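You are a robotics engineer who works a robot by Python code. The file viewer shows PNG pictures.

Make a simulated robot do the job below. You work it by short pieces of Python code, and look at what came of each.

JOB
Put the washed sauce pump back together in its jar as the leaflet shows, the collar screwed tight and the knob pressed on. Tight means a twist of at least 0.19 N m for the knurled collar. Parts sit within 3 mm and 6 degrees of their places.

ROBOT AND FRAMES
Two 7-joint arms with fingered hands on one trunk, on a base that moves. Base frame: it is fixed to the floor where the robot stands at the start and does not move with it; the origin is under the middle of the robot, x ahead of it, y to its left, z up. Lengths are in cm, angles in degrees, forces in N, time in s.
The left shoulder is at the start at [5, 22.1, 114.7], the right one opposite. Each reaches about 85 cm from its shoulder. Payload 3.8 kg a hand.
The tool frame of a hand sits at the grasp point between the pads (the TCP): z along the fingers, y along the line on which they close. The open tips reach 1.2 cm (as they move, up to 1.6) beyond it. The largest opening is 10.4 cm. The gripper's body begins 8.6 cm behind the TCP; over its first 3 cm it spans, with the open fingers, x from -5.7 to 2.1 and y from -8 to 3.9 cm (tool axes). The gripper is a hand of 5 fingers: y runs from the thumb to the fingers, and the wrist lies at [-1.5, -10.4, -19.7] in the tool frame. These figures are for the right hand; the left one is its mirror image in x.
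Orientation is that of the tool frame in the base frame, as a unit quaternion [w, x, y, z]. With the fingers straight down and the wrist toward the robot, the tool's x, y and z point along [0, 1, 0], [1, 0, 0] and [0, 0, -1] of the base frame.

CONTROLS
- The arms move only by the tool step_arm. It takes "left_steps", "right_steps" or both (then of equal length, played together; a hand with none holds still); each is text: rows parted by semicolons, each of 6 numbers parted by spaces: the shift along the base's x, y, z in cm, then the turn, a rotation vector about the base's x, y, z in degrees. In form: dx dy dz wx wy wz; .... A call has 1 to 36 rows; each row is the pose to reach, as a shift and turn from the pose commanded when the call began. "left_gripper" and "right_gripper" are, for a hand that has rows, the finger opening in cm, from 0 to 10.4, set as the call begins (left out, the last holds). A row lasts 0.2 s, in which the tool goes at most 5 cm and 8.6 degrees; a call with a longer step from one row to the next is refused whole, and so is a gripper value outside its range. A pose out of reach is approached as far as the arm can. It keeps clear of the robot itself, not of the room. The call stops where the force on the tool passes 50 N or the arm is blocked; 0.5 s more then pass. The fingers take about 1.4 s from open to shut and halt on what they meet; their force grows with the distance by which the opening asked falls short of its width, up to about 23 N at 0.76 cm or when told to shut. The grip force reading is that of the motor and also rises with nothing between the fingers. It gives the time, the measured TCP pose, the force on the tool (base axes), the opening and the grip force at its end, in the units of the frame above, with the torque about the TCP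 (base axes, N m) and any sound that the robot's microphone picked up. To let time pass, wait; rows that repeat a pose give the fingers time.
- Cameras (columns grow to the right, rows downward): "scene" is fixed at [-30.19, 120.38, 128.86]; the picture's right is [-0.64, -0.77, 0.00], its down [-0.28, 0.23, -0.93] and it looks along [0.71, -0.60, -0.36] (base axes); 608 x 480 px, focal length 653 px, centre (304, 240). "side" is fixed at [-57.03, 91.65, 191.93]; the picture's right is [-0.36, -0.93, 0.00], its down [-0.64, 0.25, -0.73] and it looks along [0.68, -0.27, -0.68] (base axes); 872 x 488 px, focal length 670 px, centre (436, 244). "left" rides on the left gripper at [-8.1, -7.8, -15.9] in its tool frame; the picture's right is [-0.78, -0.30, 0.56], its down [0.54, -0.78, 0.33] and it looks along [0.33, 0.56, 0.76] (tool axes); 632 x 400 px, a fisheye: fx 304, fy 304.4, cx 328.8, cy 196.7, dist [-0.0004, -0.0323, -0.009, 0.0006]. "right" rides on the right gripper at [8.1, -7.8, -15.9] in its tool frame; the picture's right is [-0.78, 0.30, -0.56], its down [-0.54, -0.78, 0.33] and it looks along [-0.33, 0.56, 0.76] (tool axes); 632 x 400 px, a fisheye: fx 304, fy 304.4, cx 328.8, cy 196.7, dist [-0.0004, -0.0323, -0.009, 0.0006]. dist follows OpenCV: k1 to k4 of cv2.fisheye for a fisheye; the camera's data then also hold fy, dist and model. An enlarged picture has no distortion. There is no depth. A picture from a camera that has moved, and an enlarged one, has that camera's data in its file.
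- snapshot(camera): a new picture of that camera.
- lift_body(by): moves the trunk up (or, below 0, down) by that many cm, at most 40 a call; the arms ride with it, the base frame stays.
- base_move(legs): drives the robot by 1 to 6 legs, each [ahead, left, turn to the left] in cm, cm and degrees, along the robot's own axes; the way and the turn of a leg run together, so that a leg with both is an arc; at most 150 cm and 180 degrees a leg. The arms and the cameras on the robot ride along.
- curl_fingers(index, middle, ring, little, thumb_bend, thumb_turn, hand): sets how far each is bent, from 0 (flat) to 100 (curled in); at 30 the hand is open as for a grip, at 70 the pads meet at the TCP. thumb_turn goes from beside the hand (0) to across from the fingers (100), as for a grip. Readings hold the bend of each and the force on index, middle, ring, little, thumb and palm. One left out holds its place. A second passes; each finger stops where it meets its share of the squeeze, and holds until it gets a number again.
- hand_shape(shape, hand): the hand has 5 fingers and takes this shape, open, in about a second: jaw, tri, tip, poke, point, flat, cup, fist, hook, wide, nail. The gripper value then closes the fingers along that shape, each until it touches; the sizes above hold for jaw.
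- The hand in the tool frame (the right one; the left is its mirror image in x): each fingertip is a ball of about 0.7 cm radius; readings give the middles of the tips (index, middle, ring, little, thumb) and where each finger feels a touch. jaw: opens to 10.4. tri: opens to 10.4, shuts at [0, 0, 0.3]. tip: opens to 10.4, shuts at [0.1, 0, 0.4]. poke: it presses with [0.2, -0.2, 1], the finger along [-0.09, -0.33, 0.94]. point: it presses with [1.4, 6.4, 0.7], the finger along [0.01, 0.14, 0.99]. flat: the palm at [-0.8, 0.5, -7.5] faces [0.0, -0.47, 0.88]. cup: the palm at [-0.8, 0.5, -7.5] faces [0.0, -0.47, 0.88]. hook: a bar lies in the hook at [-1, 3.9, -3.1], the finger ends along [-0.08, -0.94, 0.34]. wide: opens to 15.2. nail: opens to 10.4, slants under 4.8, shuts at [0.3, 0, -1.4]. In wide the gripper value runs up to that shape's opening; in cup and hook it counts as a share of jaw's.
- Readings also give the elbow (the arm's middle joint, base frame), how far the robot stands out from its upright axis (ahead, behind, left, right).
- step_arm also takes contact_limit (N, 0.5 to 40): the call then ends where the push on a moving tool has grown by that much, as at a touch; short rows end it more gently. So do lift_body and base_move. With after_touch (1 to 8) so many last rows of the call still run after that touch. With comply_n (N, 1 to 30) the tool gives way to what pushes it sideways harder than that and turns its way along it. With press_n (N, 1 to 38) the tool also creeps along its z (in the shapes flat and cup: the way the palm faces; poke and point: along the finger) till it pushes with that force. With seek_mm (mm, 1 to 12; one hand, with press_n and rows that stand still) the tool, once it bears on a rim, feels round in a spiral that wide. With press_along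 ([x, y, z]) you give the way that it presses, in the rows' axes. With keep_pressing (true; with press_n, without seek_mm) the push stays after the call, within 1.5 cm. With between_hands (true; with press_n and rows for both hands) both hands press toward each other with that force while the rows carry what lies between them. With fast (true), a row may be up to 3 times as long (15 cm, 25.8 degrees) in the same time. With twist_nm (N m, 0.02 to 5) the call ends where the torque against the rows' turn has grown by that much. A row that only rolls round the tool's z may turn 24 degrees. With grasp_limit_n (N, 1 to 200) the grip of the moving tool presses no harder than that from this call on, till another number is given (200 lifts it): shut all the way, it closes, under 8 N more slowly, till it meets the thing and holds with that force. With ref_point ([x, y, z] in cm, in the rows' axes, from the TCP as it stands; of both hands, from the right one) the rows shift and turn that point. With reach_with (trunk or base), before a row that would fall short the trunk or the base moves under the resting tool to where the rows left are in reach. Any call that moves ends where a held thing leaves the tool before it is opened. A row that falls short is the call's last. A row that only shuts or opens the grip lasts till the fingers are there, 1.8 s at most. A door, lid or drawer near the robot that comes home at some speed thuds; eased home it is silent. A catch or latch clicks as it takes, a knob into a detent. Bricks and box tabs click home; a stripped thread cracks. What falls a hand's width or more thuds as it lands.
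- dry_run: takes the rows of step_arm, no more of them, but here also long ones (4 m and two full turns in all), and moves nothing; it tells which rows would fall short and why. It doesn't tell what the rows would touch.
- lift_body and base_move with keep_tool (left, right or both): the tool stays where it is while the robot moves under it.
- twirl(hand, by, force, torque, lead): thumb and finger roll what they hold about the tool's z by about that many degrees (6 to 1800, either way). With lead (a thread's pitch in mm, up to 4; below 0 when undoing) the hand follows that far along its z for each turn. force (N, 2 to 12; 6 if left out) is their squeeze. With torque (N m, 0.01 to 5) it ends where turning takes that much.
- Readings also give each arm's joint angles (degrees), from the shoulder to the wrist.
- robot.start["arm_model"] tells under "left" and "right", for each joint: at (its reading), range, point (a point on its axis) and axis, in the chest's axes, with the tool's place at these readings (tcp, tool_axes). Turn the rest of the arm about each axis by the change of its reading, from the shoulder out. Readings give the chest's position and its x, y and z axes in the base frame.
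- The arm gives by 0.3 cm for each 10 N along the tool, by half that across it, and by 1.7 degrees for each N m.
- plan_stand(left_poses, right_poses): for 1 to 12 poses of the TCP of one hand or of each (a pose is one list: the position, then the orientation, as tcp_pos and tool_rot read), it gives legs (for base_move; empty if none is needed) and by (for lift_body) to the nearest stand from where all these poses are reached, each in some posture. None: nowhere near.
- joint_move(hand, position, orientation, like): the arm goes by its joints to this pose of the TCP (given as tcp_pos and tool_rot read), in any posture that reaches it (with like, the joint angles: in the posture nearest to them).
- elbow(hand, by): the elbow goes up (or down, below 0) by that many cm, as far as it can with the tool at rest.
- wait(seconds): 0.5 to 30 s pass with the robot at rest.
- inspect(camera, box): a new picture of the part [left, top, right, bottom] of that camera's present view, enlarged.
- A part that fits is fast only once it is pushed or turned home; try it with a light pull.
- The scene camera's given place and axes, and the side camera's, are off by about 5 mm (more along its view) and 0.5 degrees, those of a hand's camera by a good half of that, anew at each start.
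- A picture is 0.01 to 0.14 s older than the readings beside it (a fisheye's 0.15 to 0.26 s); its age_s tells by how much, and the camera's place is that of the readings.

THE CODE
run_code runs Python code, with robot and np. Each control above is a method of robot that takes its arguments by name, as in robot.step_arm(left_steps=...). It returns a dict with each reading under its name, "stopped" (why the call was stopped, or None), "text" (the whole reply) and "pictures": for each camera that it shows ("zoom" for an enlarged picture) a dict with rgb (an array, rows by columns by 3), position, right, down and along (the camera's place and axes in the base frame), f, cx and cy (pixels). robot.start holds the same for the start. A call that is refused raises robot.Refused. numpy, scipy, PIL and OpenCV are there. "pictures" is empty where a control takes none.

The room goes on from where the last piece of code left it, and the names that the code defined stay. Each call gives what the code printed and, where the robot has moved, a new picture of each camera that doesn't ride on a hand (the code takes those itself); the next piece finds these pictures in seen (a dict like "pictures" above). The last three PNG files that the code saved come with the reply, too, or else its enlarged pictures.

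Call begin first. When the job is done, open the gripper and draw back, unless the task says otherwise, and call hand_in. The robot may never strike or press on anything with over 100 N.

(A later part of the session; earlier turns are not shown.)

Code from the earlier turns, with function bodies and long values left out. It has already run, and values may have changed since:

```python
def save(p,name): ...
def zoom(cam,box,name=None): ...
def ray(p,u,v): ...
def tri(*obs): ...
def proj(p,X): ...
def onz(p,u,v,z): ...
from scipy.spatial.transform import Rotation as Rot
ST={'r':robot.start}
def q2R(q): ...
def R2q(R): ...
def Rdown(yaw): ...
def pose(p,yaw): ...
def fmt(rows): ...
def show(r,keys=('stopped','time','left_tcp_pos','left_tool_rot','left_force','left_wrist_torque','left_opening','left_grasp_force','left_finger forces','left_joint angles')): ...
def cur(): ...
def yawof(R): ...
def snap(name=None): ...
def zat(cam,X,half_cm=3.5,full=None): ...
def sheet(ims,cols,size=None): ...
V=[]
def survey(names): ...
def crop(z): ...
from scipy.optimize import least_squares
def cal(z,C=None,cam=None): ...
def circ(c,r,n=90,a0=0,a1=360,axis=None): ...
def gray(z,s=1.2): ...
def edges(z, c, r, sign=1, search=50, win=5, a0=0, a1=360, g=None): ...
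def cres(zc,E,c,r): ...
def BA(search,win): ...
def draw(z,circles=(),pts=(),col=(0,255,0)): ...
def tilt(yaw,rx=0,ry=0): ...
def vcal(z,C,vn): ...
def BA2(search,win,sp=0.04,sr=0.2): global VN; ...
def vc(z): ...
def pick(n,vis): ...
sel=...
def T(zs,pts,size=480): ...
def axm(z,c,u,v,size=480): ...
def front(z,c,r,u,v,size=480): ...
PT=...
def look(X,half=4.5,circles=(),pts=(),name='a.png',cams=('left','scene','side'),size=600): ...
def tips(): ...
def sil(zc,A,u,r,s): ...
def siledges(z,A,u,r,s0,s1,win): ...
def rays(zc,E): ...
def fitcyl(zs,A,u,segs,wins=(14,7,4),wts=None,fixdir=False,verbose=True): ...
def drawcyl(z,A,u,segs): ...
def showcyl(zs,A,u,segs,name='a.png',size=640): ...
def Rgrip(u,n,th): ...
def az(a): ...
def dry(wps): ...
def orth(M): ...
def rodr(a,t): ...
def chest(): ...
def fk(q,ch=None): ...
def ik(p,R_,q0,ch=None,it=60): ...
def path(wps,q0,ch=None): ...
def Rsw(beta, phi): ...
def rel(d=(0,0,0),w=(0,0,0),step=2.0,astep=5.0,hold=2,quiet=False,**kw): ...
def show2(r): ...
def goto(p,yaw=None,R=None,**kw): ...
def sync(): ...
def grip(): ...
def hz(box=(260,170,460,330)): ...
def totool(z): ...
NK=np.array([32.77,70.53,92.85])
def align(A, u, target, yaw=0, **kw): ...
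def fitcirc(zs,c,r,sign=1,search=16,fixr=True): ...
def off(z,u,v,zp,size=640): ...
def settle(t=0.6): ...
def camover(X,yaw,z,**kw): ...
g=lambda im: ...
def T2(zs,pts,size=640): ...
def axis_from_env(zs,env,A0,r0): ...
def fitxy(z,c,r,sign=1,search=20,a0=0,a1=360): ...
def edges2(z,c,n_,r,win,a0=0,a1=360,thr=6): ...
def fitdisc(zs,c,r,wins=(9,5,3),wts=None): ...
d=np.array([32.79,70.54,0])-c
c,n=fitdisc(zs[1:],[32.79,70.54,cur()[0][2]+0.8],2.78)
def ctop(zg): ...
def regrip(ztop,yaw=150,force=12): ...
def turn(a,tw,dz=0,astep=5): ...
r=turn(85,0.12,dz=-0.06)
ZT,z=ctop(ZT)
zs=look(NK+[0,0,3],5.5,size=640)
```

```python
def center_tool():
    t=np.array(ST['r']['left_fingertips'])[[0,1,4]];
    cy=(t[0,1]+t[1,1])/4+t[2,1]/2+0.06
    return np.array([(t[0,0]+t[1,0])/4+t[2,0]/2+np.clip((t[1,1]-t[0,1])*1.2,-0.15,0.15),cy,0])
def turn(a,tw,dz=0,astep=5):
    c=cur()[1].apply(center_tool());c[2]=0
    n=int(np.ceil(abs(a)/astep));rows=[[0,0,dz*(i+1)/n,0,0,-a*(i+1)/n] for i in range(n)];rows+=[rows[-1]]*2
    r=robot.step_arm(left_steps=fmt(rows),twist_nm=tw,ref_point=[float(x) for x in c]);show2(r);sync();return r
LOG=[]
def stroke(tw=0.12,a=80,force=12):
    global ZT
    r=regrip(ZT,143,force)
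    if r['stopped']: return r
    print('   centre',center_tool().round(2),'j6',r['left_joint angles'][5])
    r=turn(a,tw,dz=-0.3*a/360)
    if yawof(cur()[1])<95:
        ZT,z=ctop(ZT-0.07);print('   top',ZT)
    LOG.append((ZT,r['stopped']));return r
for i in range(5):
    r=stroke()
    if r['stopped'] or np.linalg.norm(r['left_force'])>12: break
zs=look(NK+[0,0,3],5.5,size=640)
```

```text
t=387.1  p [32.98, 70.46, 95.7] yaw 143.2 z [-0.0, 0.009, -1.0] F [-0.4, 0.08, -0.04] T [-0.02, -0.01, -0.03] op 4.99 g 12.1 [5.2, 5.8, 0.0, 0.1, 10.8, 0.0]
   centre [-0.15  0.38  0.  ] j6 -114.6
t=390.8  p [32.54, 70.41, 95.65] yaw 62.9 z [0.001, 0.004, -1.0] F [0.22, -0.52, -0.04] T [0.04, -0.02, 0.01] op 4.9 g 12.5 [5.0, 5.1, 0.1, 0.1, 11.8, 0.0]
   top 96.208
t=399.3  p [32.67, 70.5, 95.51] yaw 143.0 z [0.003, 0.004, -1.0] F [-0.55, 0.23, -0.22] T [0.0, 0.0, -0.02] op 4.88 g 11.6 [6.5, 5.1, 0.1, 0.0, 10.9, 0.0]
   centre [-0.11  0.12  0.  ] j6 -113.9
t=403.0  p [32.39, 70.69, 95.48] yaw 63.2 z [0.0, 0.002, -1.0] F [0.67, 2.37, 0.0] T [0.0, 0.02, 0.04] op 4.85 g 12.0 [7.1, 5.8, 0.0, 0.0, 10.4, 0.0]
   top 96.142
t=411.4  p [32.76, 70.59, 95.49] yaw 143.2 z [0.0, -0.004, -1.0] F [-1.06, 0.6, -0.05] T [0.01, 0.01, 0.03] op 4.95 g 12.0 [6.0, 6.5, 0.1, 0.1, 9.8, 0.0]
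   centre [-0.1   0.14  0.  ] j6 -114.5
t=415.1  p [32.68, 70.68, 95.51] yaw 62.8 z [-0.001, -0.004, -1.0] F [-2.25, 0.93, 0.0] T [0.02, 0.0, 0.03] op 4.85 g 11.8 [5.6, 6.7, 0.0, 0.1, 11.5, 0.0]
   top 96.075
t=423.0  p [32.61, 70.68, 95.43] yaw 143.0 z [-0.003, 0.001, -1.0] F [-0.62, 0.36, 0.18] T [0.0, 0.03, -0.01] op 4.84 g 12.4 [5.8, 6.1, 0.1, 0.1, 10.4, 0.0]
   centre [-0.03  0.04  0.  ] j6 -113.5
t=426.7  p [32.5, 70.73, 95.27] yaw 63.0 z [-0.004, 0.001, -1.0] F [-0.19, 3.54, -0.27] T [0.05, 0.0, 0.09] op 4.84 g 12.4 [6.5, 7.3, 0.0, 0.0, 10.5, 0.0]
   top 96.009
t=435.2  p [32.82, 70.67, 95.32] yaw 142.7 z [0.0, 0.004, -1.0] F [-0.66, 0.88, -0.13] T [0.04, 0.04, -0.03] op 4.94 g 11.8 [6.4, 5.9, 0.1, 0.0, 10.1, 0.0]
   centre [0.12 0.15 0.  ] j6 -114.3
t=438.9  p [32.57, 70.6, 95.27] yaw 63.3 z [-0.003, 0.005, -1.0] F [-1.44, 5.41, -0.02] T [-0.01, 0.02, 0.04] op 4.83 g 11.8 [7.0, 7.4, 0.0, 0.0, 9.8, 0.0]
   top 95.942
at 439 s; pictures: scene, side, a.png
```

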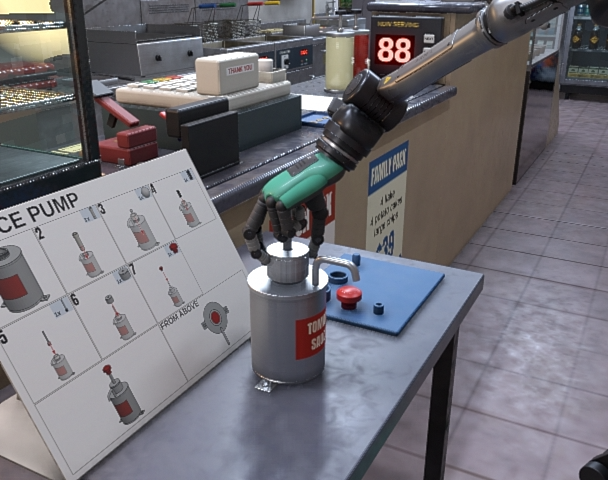

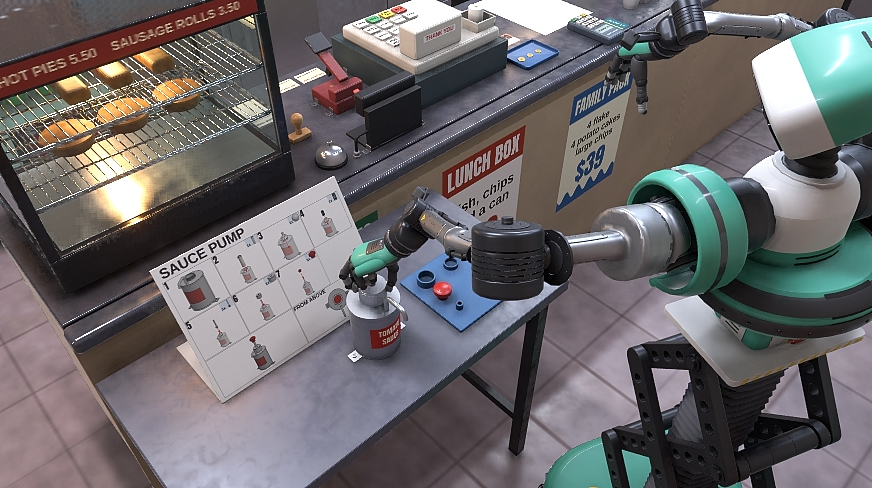

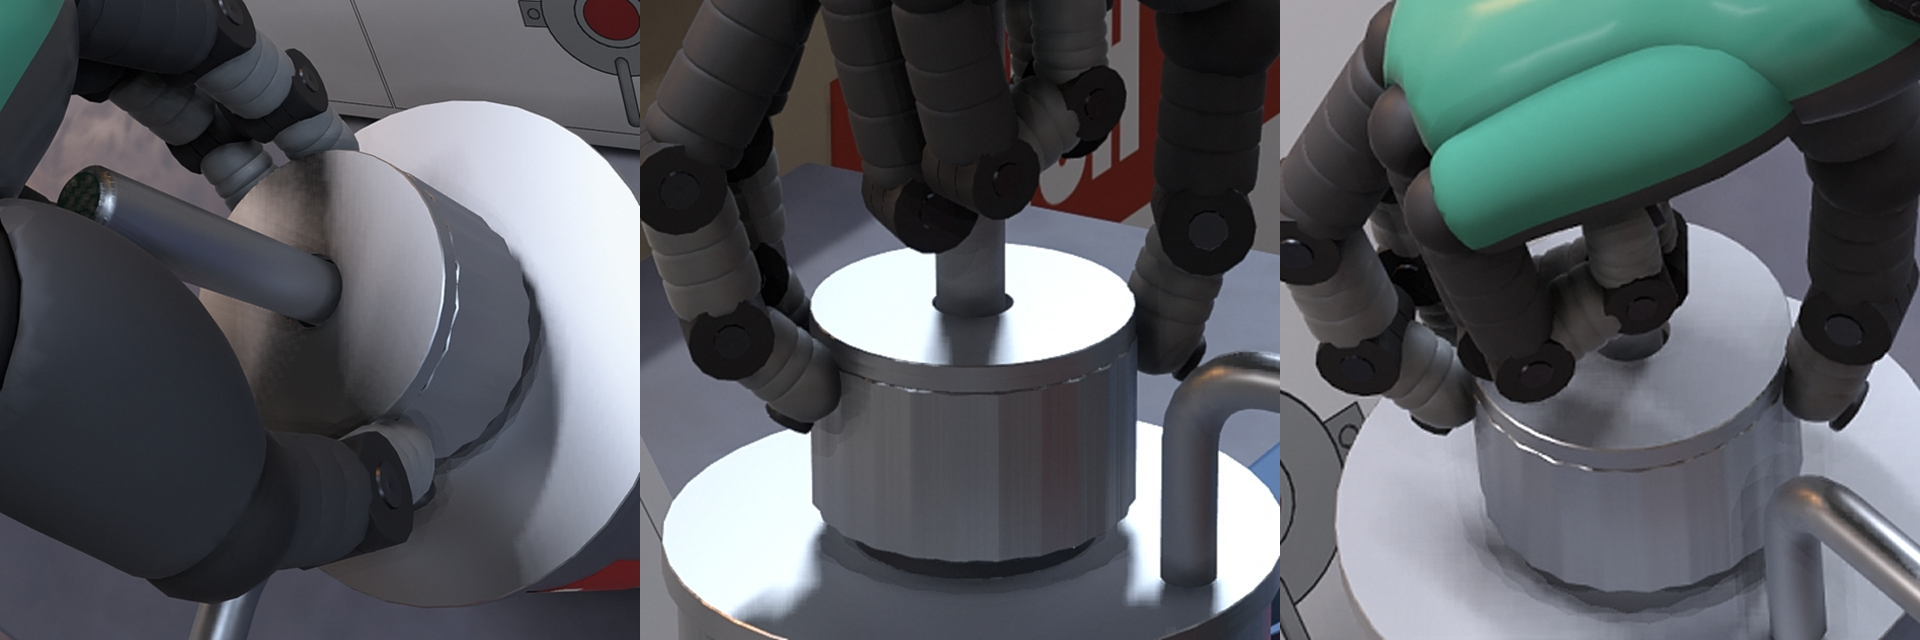

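```python
for i in range(8):
    r=stroke()
    if r['stopped'] or np.linalg.norm(r['left_force'])>12 or ST['r']['left_finger forces'][5]>1: break
zs=look(NK+[0,0,3],5.5,size=640)
```

```text
t=448.1  p [32.95, 70.32, 95.38] yaw 142.6 z [0.003, 0.004, -1.0] F [-0.44, 0.05, 0.02] T [0.0, 0.02, 0.02] op 4.96 g 12.4 [5.0, 5.3, 0.0, 0.1, 9.8, 0.0]
   centre [-0.07  0.28  0.  ] j6 -114.1
t=451.8  p [32.54, 70.44, 95.29] yaw 62.8 z [-0.002, -0.001, -1.0] F [-1.31, -0.26, -0.43] T [0.01, -0.01, 0.04] op 4.9 g 11.9 [5.3, 5.4, 0.1, 0.0, 11.5, 0.0]
   top 95.876
t=460.3  p [32.76, 70.29, 95.25] yaw 143.0 z [0.004, 0.002, -1.0] F [-0.43, 0.15, -0.05] T [-0.01, -0.01, -0.02] op 4.94 g 11.2 [5.7, 5.9, 0.1, 0.1, 11.0, 0.0]
   centre [-0.13  0.23  0.  ] j6 -113.8
t=464.0  p [32.38, 70.56, 95.12] yaw 62.8 z [-0.001, 0.004, -1.0] F [0.19, -2.21, 0.2] T [-0.05, 0.07, 0.07] op 4.84 g 11.6 [5.2, 5.5, 0.0, 0.1, 12.0, 0.1]
   top 95.809
t=473.1  p [32.69, 70.72, 95.14] yaw 143.3 z [0.002, 0.005, -1.0] F [-0.8, 0.72, 0.12] T [0.04, 0.08, 0.02] op 4.75 g 11.9 [6.5, 6.8, 0.1, 0.0, 10.7, 0.1]
   centre [ 0.08 -0.04  0.  ] j6 -114.5
t=476.8  p [32.8, 70.61, 95.03] yaw 63.2 z [0.002, -0.0, -1.0] F [-2.09, 3.61, -0.02] T [0.07, -0.01, 0.07] op 4.79 g 12.1 [6.3, 7.1, 0.0, 0.0, 10.3, 0.0]
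   top 95.742
t=485.7  p [32.73, 70.51, 95.1] yaw 142.8 z [-0.005, 0.002, -1.0] F [-0.93, 0.57, -0.1] T [0.01, 0.01, 0.02] op 4.9 g 12.6 [5.8, 6.8, 0.1, 0.0, 10.7, 0.0]
   centre [-0.13  0.24  0.  ] j6 -115.5
t=489.5  p [32.45, 70.61, 95.04] yaw 62.9 z [-0.003, 0.003, -1.0] F [0.01, 1.57, -0.18] T [0.05, 0.01, 0.03] op 4.83 g 12.0 [6.0, 6.7, 0.0, 0.0, 11.0, 0.1]
   top 95.674
t=498.0  p [32.76, 70.43, 95.01] yaw 143.1 z [0.0, 0.0, -1.0] F [-0.44, -0.06, 0.03] T [-0.01, 0.05, 0.01] op 4.91 g 12.2 [6.1, 5.9, 0.0, 0.0, 11.4, 0.1]
   centre [-0.07  0.13  0.  ] j6 -115.3
t=501.8  p [32.54, 70.61, 94.99] yaw 63.1 z [0.003, -0.003, -1.0] F [-1.63, -0.61, 0.4] T [0.02, 0.01, 0.02] op 4.89 g 12.2 [5.4, 5.6, 0.0, 0.1, 11.9, 0.0]
   top 95.608
t=510.4  p [32.68, 70.58, 95.05] yaw 142.9 z [-0.003, -0.004, -1.0] F [-0.4, 0.13, 0.08] T [-0.01, 0.0, -0.01] op 4.93 g 12.3 [5.3, 5.8, 0.0, 0.0, 10.6, 0.0]
   centre [-0.03  0.18  0.  ] j6 -115.4
t=514.1  p [32.43, 70.64, 94.94] yaw 62.9 z [-0.0, 0.008, -1.0] F [-2.92, 1.68, 0.09] T [0.0, -0.03, 0.05] op 4.91 g 11.8 [5.6, 5.8, 0.1, 0.0, 11.2, 0.0]
   top 95.54
t=522.6  p [32.59, 70.47, 95.02] yaw 143.0 z [0.002, 0.005, -1.0] F [-0.88, 0.09, 0.09] T [0.01, 0.02, 0.02] op 4.86 g 12.1 [5.7, 6.5, 0.0, 0.0, 10.9, 0.1]
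   centre [-0.06  0.18  0.  ] j6 -114.9
t=526.3  p [32.39, 70.7, 94.86] yaw 63.2 z [0.002, -0.0, -1.0] F [-1.25, 4.01, 0.05] T [0.06, 0.02, 0.06] op 4.86 g 12.0 [6.1, 7.8, 0.0, 0.1, 10.4, 0.1]
   top 95.473
t=535.1  p [32.75, 70.51, 95.0] yaw 142.7 z [0.003, -0.005, -1.0] F [-0.68, 0.38, -0.19] T [0.0, 0.0, 0.0] op 4.95 g 12.1 [6.0, 6.1, 0.0, 0.0, 10.6, 0.1]
   centre [0.05 0.27 0.  ] j6 -115.5
t=536.6 STOP stopped in row 5 (left hand): the torque grew by the amount asked; the commanded pose is now the measured one p [32.67, 70.43, 95.06] yaw 124.6 z [-0.001, -0.003, -1.0] F [-0.9, 0.2, 0.4] T [-0.01, -0.01, 0.05] op 4.94 g 11.7 [6.0, 7.2, 0.0, 0.1, 11.4, 0.0]
at 537 s; pictures: scene, side, a.png
```

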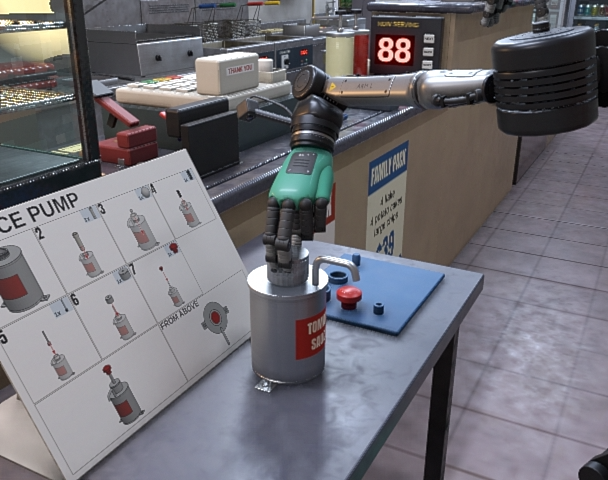

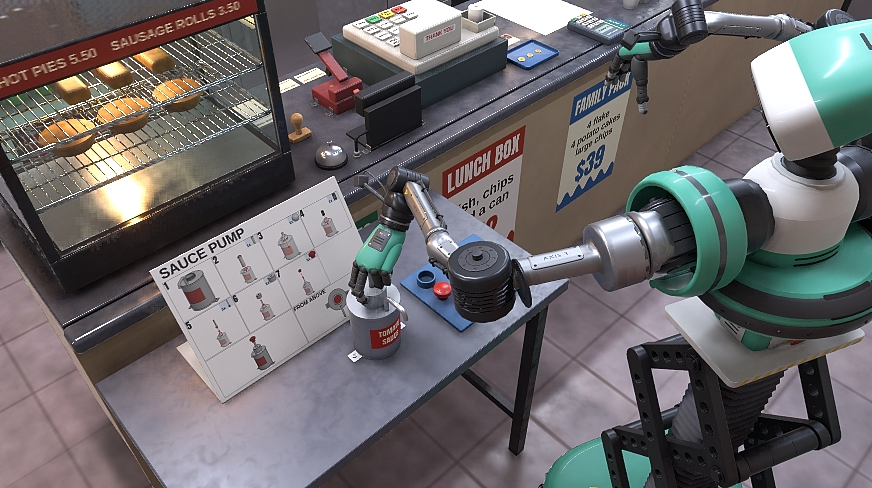

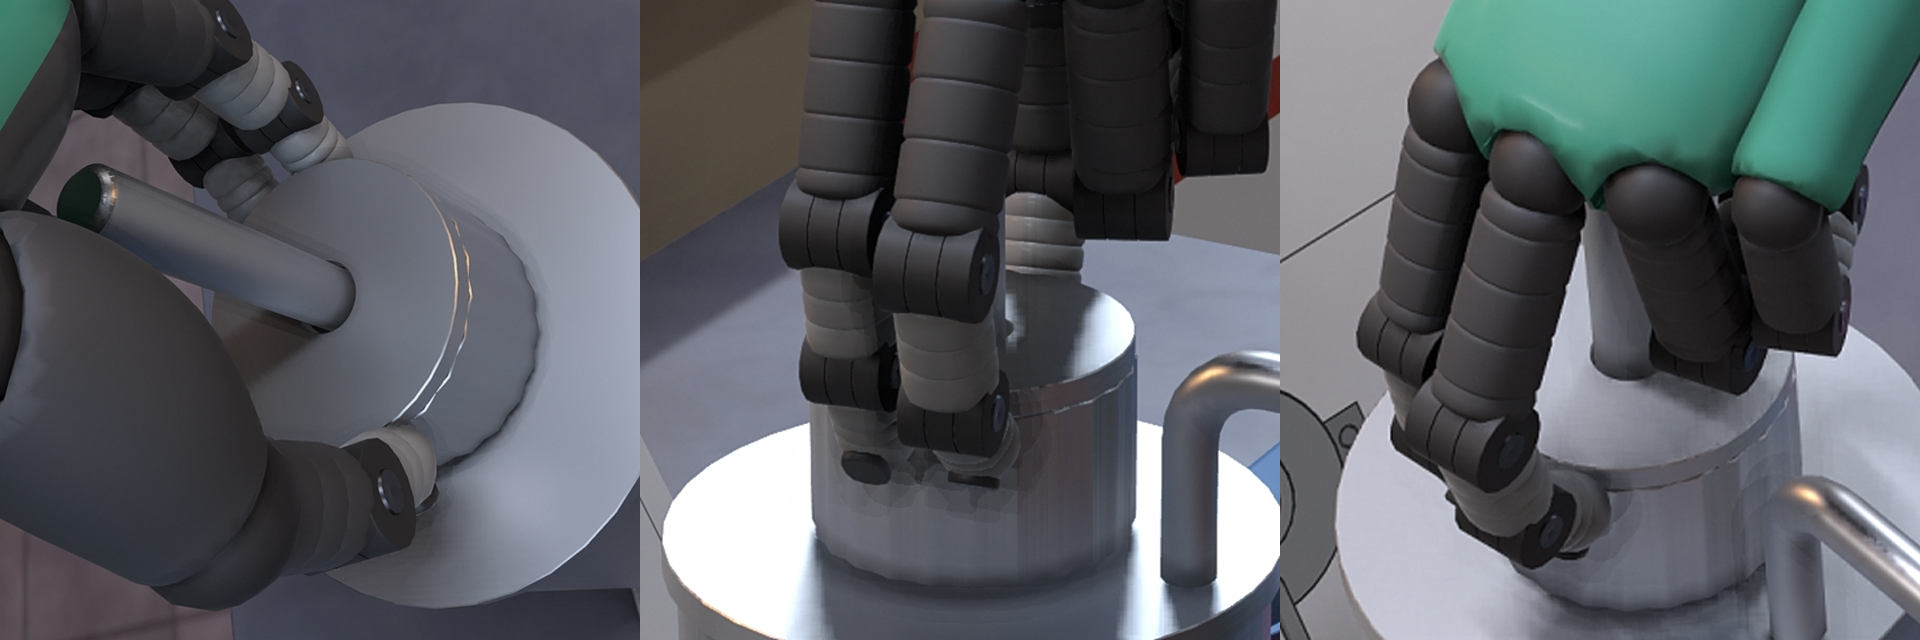

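```python
def tq(n=4):
    T_=[];F_=[]
    for i in range(n): r=settle(0.5);T_.append(r['left_wrist_torque']);F_.append(r['left_mean force'])
    T_=np.mean(T_,0);F_=np.mean(F_,0);d=NK-cur()[0];d[2]=0
    return T_[2]-np.cross(d/100,F_)[2]
def sounds(r): return [l for l in r['text'].split('\n') if not l.startswith(('left_','right_','time','trunk','robot','stands','chest'))]
rel(left_gripper=0,grasp_limit_n=19,hold=5);print('T',round(tq(),3));sync()
BXc=(300,190,420,310);HC=[hz(BXc)]
for i in range(12):
    c=NK-cur()[0];c[2]=0
    r=robot.step_arm(left_steps=fmt([[0,0,0,0,0,-1],[0,0,0,0,0,-2],[0,0,0,0,0,-2]]),ref_point=[float(x) for x in c]);ST['r']=r;s_=sounds(r)
    t=tq(3);r=ST['r'];print(i,'yaw %.1f'%yawof(cur()[1]),'Tz %.3f'%t,r['left_mean force'],r['left_finger forces'],r['left_grasp_force'],s_)
    if t>0.25 or s_: break
sync();grip();HC.append(hz(BXc));save(sheet(HC,2),'b.png')
```

```text
t=537.9  p [32.63, 70.42, 95.06] yaw 124.6 z [-0.001, -0.003, -1.0] F [-0.15, 1.01, 0.64] T [-0.08, -0.05, 0.07] op 4.75 g 19.3 [8.7, 8.9, 0.0, 0.0, 16.0, 0.1]
T 0.046
0 yaw 122.9 Tz 0.166 [-1.41, -0.17, 0.83] [9.4, 9.5, 0.0, 0.0, 17.3, 0.1] 18.9 ["left joints allow a turn about the tool's z of: [90.0, -70.0]"]
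tips [[-0.96, 3.36, 0.34], [0.91, 3.43, 0.43], [2.49, -0.48, -6.54], [3.66, -0.57, -7.05], [-0.02, -3.02, 0.37]] touch [[-0.73, 2.98, 0.45], [0.75, 2.92, 0.4], None, None, [-0.17, -2.52, 0.3]] bend [49.0, 50.0, 100.0, 100.0, 55.0, 100.0]
at 542 s; pictures: scene, side, b.png
```

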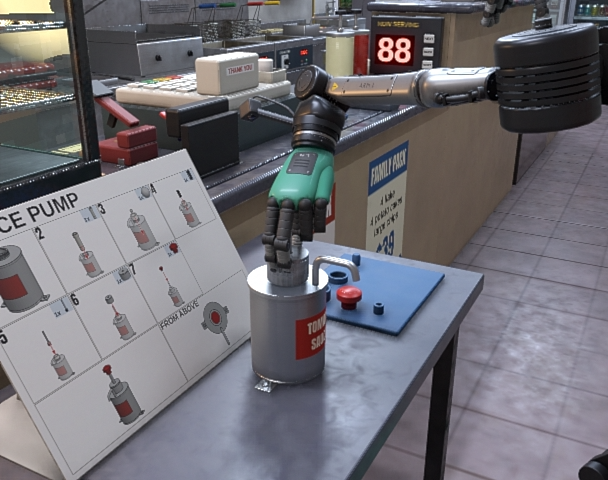

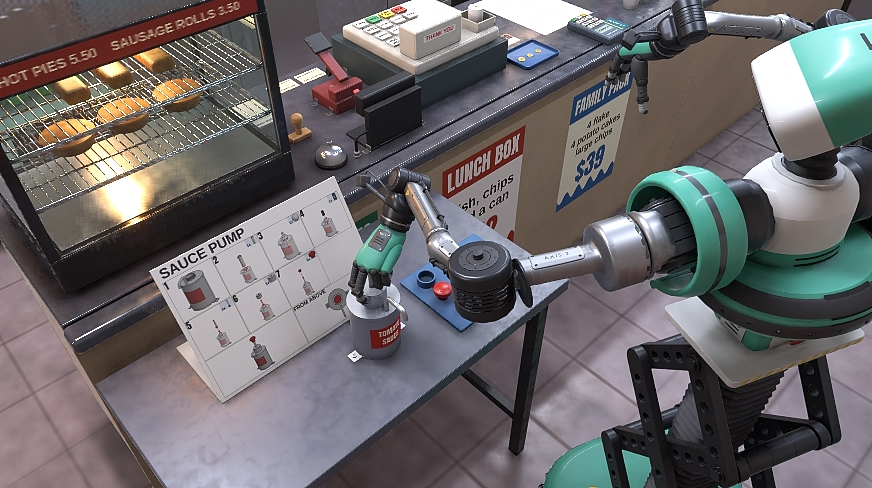

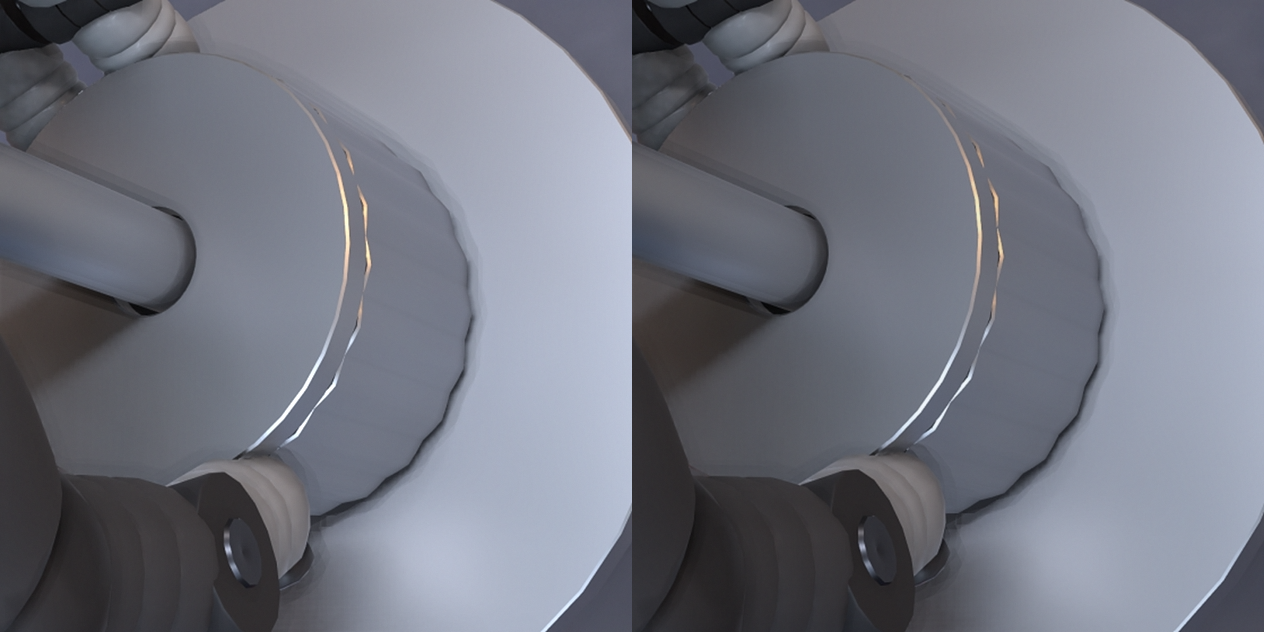

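```python
def sounds(r): return [l for l in r['text'].split('\n') if not l.startswith(('left_','right_','left joints','time','trunk','robot','stands','chest'))]
for i in range(14):
    c=NK-cur()[0];c[2]=0
    r=robot.step_arm(left_steps=fmt([[0,0,0,0,0,-1],[0,0,0,0,0,-1]]),ref_point=[float(x) for x in c]);ST['r']=r;s_=sounds(r)
    t=tq(4);r=ST['r'];print(i,'yaw %.1f'%yawof(cur()[1]),'Tz %.3f'%t,r['left_mean force'],r['left_finger forces'],r['left_grasp_force'],s_)
    if t>0.255 or s_: break
print('held',round(tq(8),3));sync();grip();HC.append(hz(BXc));save(sheet(HC,3),'b.png')
```

```text
0 yaw 121.8 Tz 0.208 [-2.27, 1.37, 1.58] [9.4, 10.1, 0.0, 0.0, 16.1, 0.0] 18.9 []
1 yaw 120.9 Tz 0.189 [-0.75, 0.07, 1.22] [8.7, 9.3, 0.1, 0.0, 16.5, 0.0] 18.7 []
2 yaw 119.9 Tz 0.226 [-2.22, 0.99, 1.36] [9.3, 10.0, 0.0, 0.1, 16.0, 0.0] 18.9 []
3 yaw 119.1 Tz 0.242 [-3.01, 1.93, 1.08] [9.5, 10.1, 0.1, 0.0, 16.0, 0.0] 19.4 []
4 yaw 117.8 Tz 0.244 [-0.68, -0.21, 0.54] [9.0, 9.4, 0.0, 0.0, 16.7, 0.0] 19.0 []
5 yaw 116.9 Tz 0.271 [-2.58, 1.2, 1.34] [9.6, 9.8, 0.0, 0.1, 16.0, 0.0] 19.1 []
held 0.244
tips [[-0.96, 3.36, 0.34], [0.91, 3.43, 0.43], [2.49, -0.48, -6.54], [3.66, -0.57, -7.05], [-0.06, -2.98, 0.29]] touch [[-0.74, 3.02, 0.38], [0.77, 2.87, 0.37], None, None, [0.02, -2.52, 0.27]] bend [49.0, 50.0, 100.0, 100.0, 55.0, 100.0]
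at 561 s; pictures: scene, side, b.png
```

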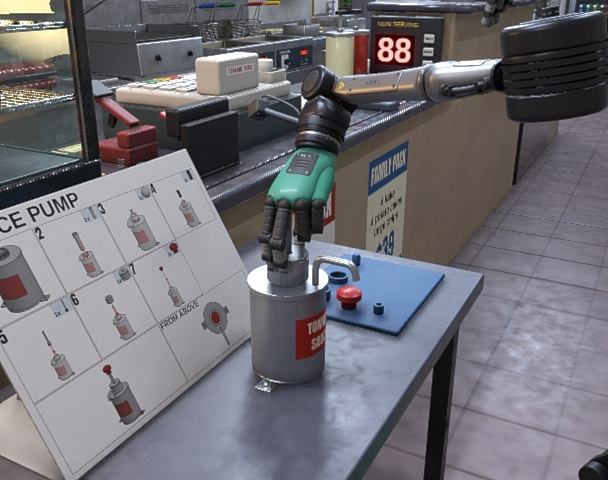

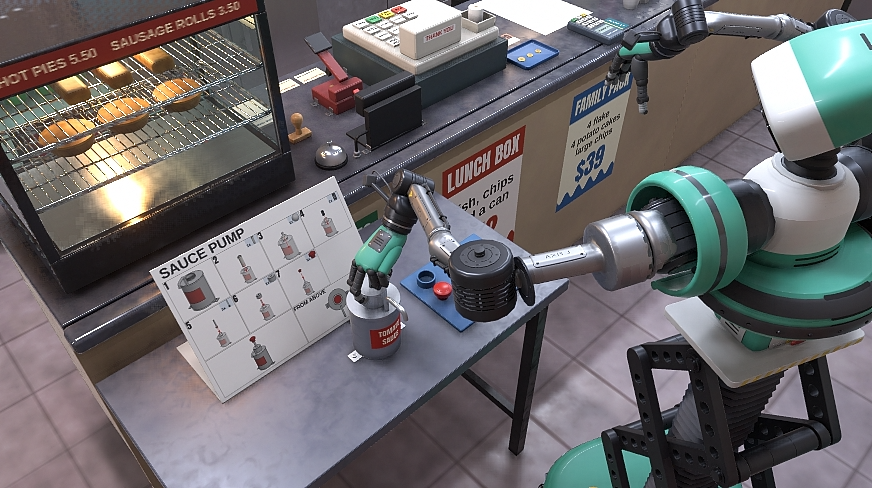

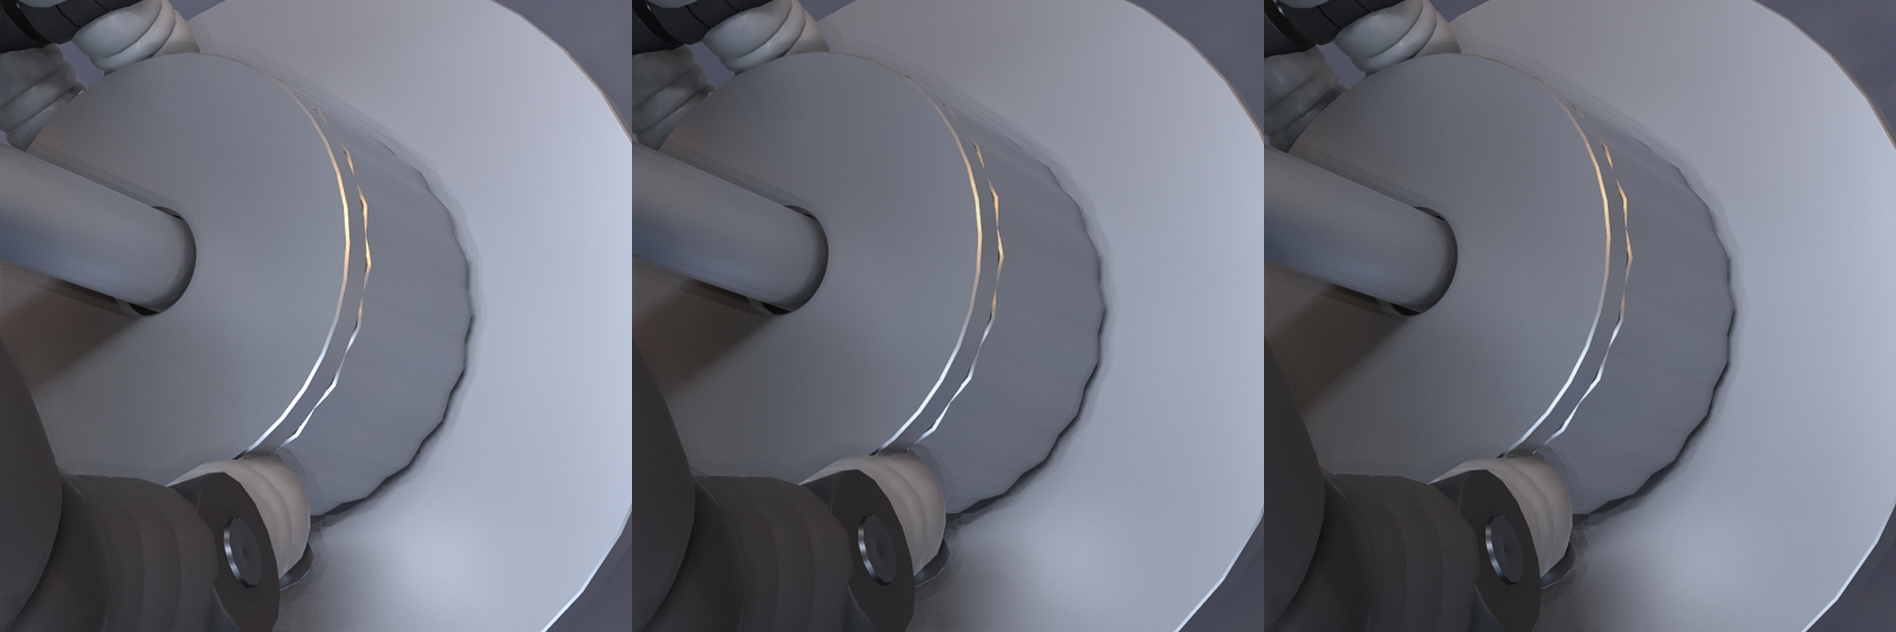

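```python
for i in range(3):
    c=NK-cur()[0];c[2]=0
    r=robot.step_arm(left_steps=fmt([[0,0,0,0,0,-1],[0,0,0,0,0,-1]]),ref_point=[float(x) for x in c]);ST['r']=r;s_=sounds(r)
    t=tq(5);r=ST['r'];print(i,'yaw %.1f'%yawof(cur()[1]),'Tz %.3f'%t,s_)
    if t>0.30 or s_: break
print('held',round(tq(8),3));sync()
rel(left_gripper=7.0,hold=3);print('free',round(tq(6),3))
rel([0,0,3],step=0.8,contact_limit=3);goto([NK[0],NK[1],105.5],100);goto([37,60,105],60);settle()
zs=look(NK+[0,0,4.5],6,size=640)
c,n=fitdisc(zs[1:],[NK[0],NK[1],95.45],2.78)
Ar,ur=fitcyl(zs[1:],[32.76,70.54,101.75],[0,0,-1],[(0.6,0.5,4.5)],wins=(10,5,3))
```

```text
0 yaw 116.1 Tz 0.251 []
1 yaw 115.1 Tz 0.278 []
2 yaw 114.1 Tz 0.277 []
held 0.292
t=576.4  p [32.64, 70.38, 94.87] yaw 113.4 z [-0.005, -0.003, -1.0] F [-0.49, 0.28, 0.36] T [0.04, -0.01, -0.07] op 7.15 g 0.1 [0.1, 0.0, 0.1, 0.0, 0.0, 0.0]
free 0.01
t=581.2  p [32.72, 70.42, 98.05] yaw 113.5 z [-0.005, -0.003, -1.0] F [0.22, 0.07, 0.36] T [-0.01, -0.02, 0.0] op 7.15 g 0.1 [0.0, 0.0, 0.0, 0.0, 0.0, 0.1]
t=583.1  p [32.75, 70.57, 105.57] yaw 99.9 z [0.002, 0.002, -1.0] F [0.27, -0.27, -0.07] T [-0.01, -0.02, -0.02] op 7.15 g 0.1 [0.0, 0.0, 0.0, 0.1, 0.0, 0.1]
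t=585.8  p [36.92, 60.01, 105.08] yaw 59.6 z [0.002, -0.001, -1.0] F [0.35, -0.39, -0.33] T [-0.04, -0.02, -0.01] op 7.15 g 0.1 [0.0, 0.0, 0.0, 0.0, 0.1, 0.0]
disc [32.777 70.533 95.443] tilt deg [-0.04  0.27] [(84, 0.007), (82, 0.011)]
A [ 32.805  70.547 101.75 ] u [-0.0047  0.0028 -1.    ] [(36, 0.006), (50, 0.006)]
at 586 s; pictures: scene, side, a.png
```

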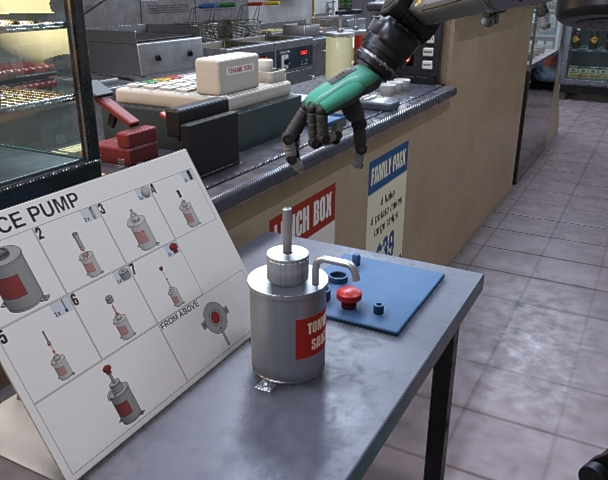

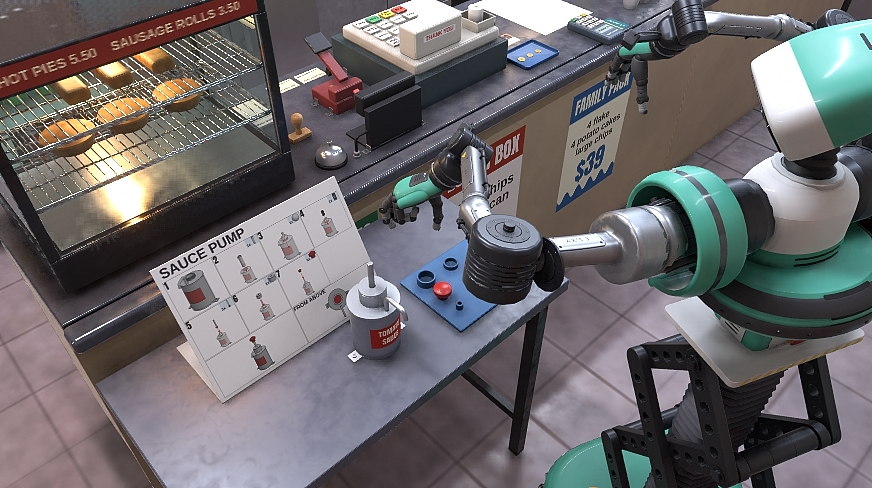

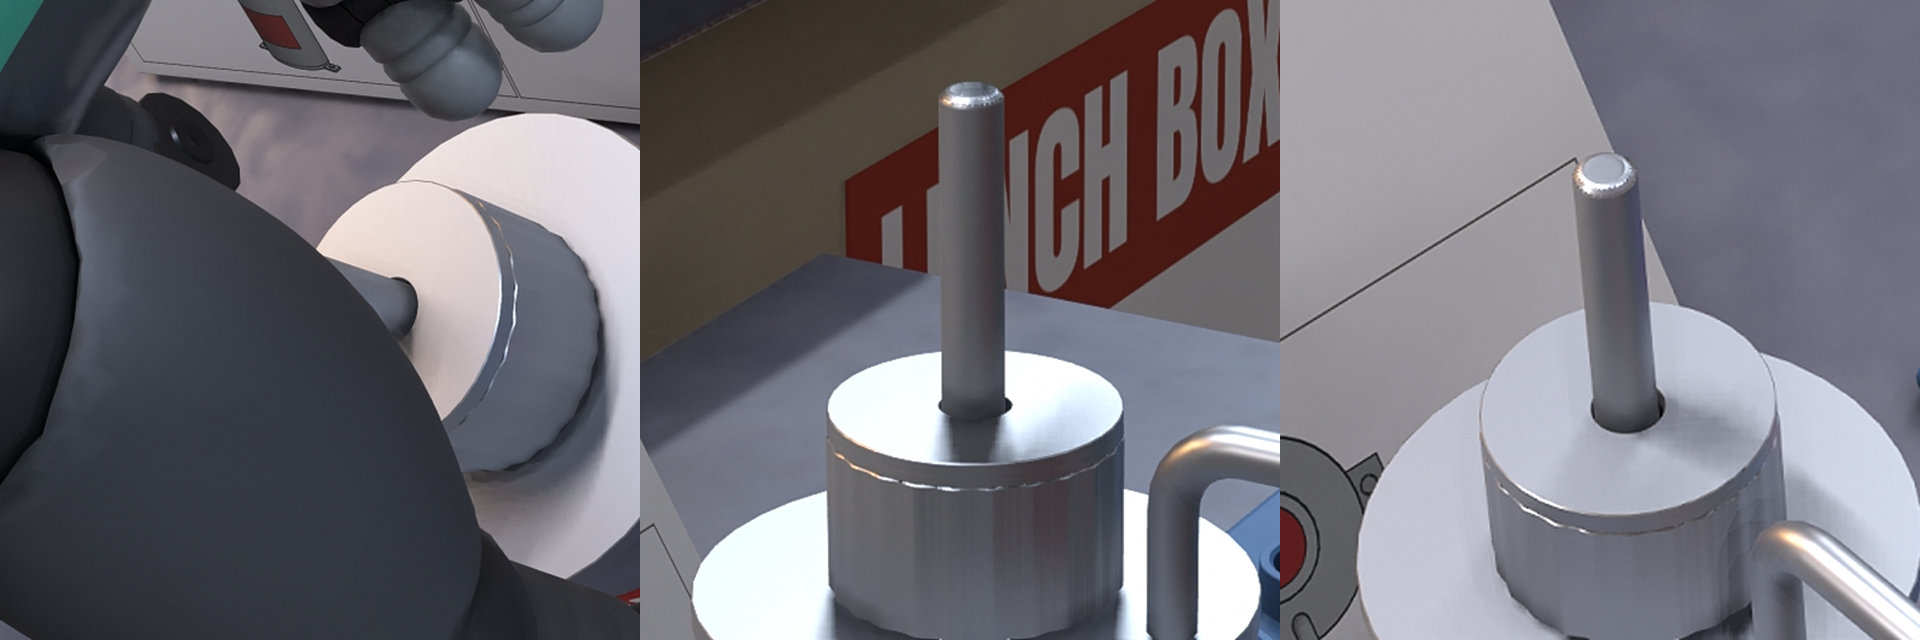

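```python
print('rod top',T2(zs,[None,(972,91),(1605,168)]))
kn=PT['knob'];z=sel['knob'][4]
print('head',axm(z,kn,1039,1250),axm(z,kn,1333,1250),'neck',axm(z,kn,1092,1360),axm(z,kn,1272,1360))
print('band top',front(z,kn,2.1,1186,1277),'band bottom',front(z,kn,2.1,1186,1342),'foot',front(z,kn,1.3,1182,1423))
goto([39,53,95],55,left_gripper=5.8);goto(kn+[0,0,3],55);settle()
zs=look(kn+[0,0,-1],4,size=640,circles=[[kn[0],kn[1],81.75,2.1],[kn[0],kn[1],80.75,2.1]],pts=[kn])
```

```text
rod top (array([ 32.85,  70.5 , 101.68]), [0.02, 0.02])
head (2.102, 81.08) (2.089, 81.25) neck (1.304, 79.34) (1.278, 79.44)
band top 81.77 band bottom 80.75 foot 79.05
t=589.1  p [38.93, 53.01, 94.95] yaw 55.2 z [0.001, -0.009, -1.0] F [0.25, 0.43, -0.39] T [0.01, -0.02, 0.02] op 5.81 g 0.1 [0.0, 0.1, 0.0, 0.1, 0.1, 0.1]
t=591.2  p [39.06, 52.91, 85.18] yaw 55.1 z [0.002, -0.001, -1.0] F [0.54, 0.13, -0.39] T [-0.01, 0.02, 0.03] op 5.81 g 0.0 [0.0, 0.1, 0.0, 0.0, 0.1, 0.0]
at 592 s; pictures: scene, side, a.png
```

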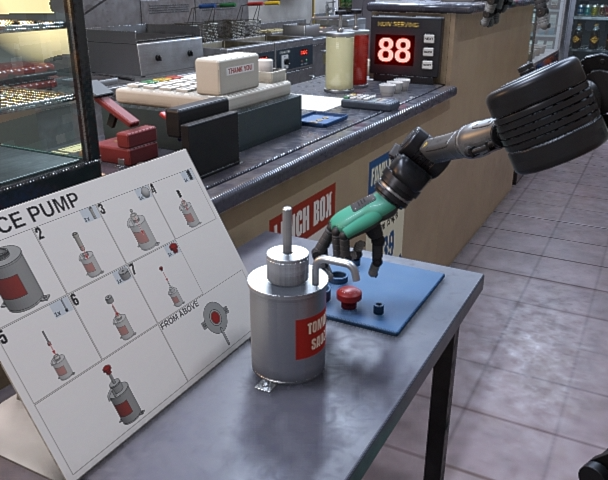

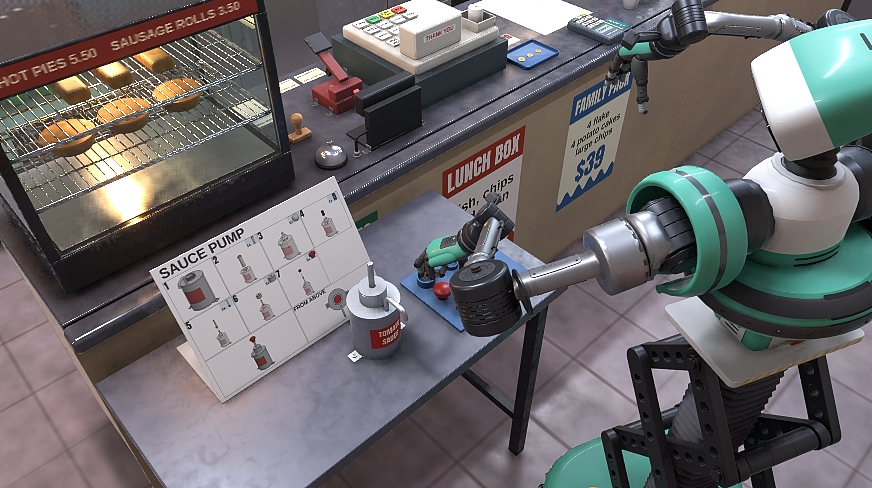

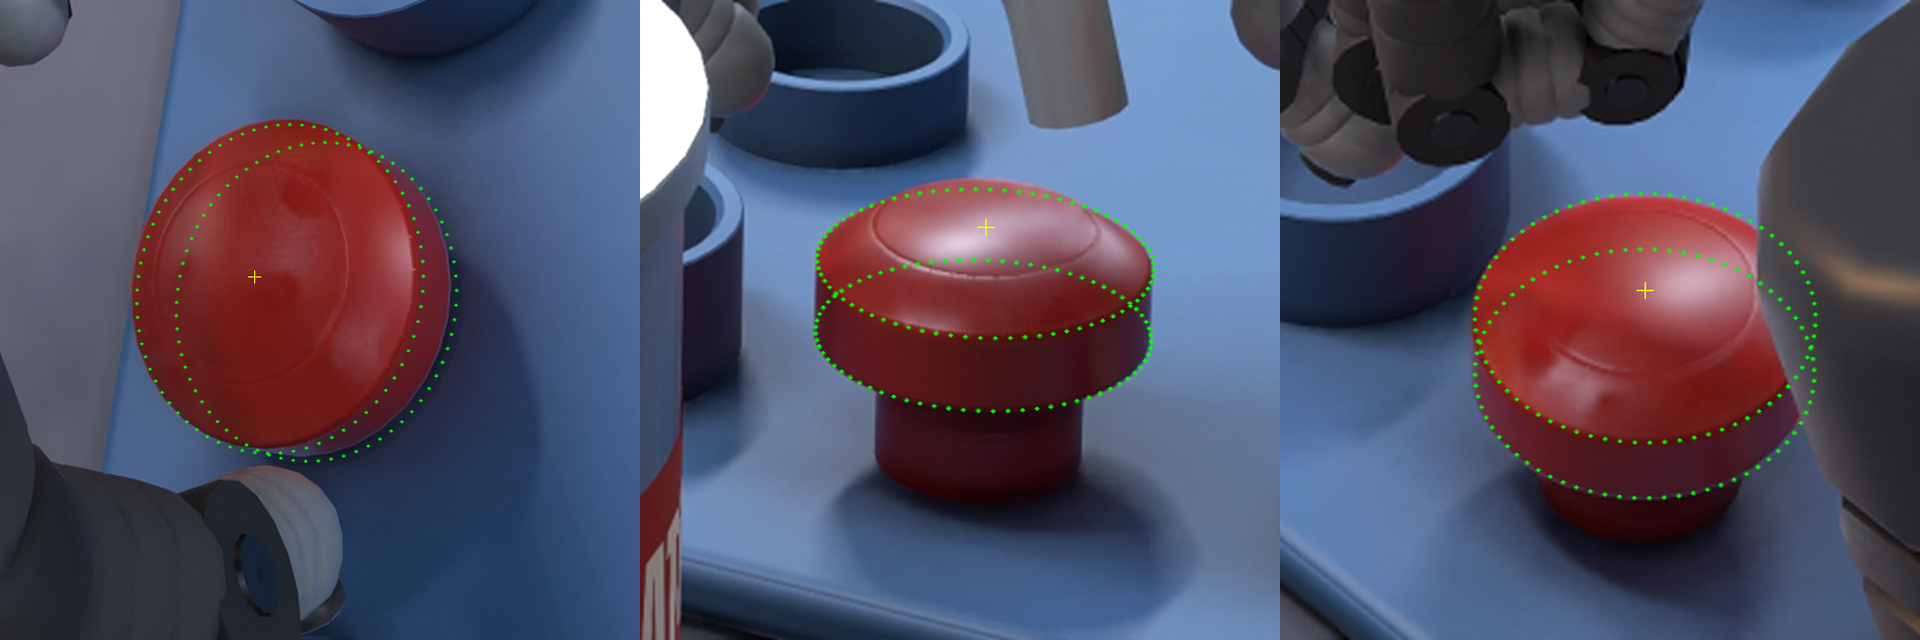

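```python
Ms=[];ts=[]
for v in V:
    z=v.get('knob') or v.get('barrel');M=orth(np.array([z['right'],z['down'],z['along']]).T)
    Ms.append(z['R'].inv().as_matrix()@M);ts.append(z['R'].inv().apply(z['position']-z['tcp']))
MM=orth(np.mean(Ms,0));MT=np.mean(ts,0);print(MT.round(3),np.std(ts,0).round(3))
def tp(z):
    M=orth(np.array([z['right'],z['down'],z['along']]).T);Rm=M@MM.T;return np.array(z['position'])-Rm@MT,Rot.from_matrix(Rm)
goto(kn+[0,0,2],75)
tg=np.array([kn[0],kn[1],81.25])-Rdown(75).apply([-0.02,0.05,0.36])
goto(tg,75,step=0.4,contact_limit=3,left_gripper=5.4);settle();grip()
zs=look(kn+[0,0,-1],4.5,size=640,circles=[[kn[0],kn[1],81.77,2.1],[kn[0],kn[1],80.75,2.1]],pts=list(tips()[[0,1,4]])+[kn])
print(tp(zs[0])[0],cur()[0])
```

```text
[ -8.107  -7.874 -15.937] [0.11  0.102 0.073]
t=593.7  p [39.09, 52.77, 84.22] yaw 74.7 z [-0.0, -0.002, -1.0] F [-0.1, 0.3, 0.0] T [0.03, 0.03, 0.02] op 5.81 g 0.0 [0.1, 0.0, 0.1, 0.0, 0.0, 0.0]
t=595.7  p [38.92, 52.94, 81.76] yaw 75.1 z [-0.0, -0.002, -1.0] F [0.47, 0.2, 0.03] T [-0.04, 0.04, -0.02] op 5.42 g 0.1 [0.0, 0.1, 0.1, 0.0, 0.0, 0.1]
tips [[-0.88, 3.43, 0.45], [0.83, 3.33, 0.39], [2.51, -0.76, -5.54], [3.59, -0.92, -6.1], [-0.03, -3.46, 0.31]] touch None bend [49.0, 49.0, 95.0, 96.0, 49.0, 100.0]
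[38.93715074 52.71184944 81.63074412] [38.92 52.94 81.77]
at 596 s; pictures: scene, side, a.png
```

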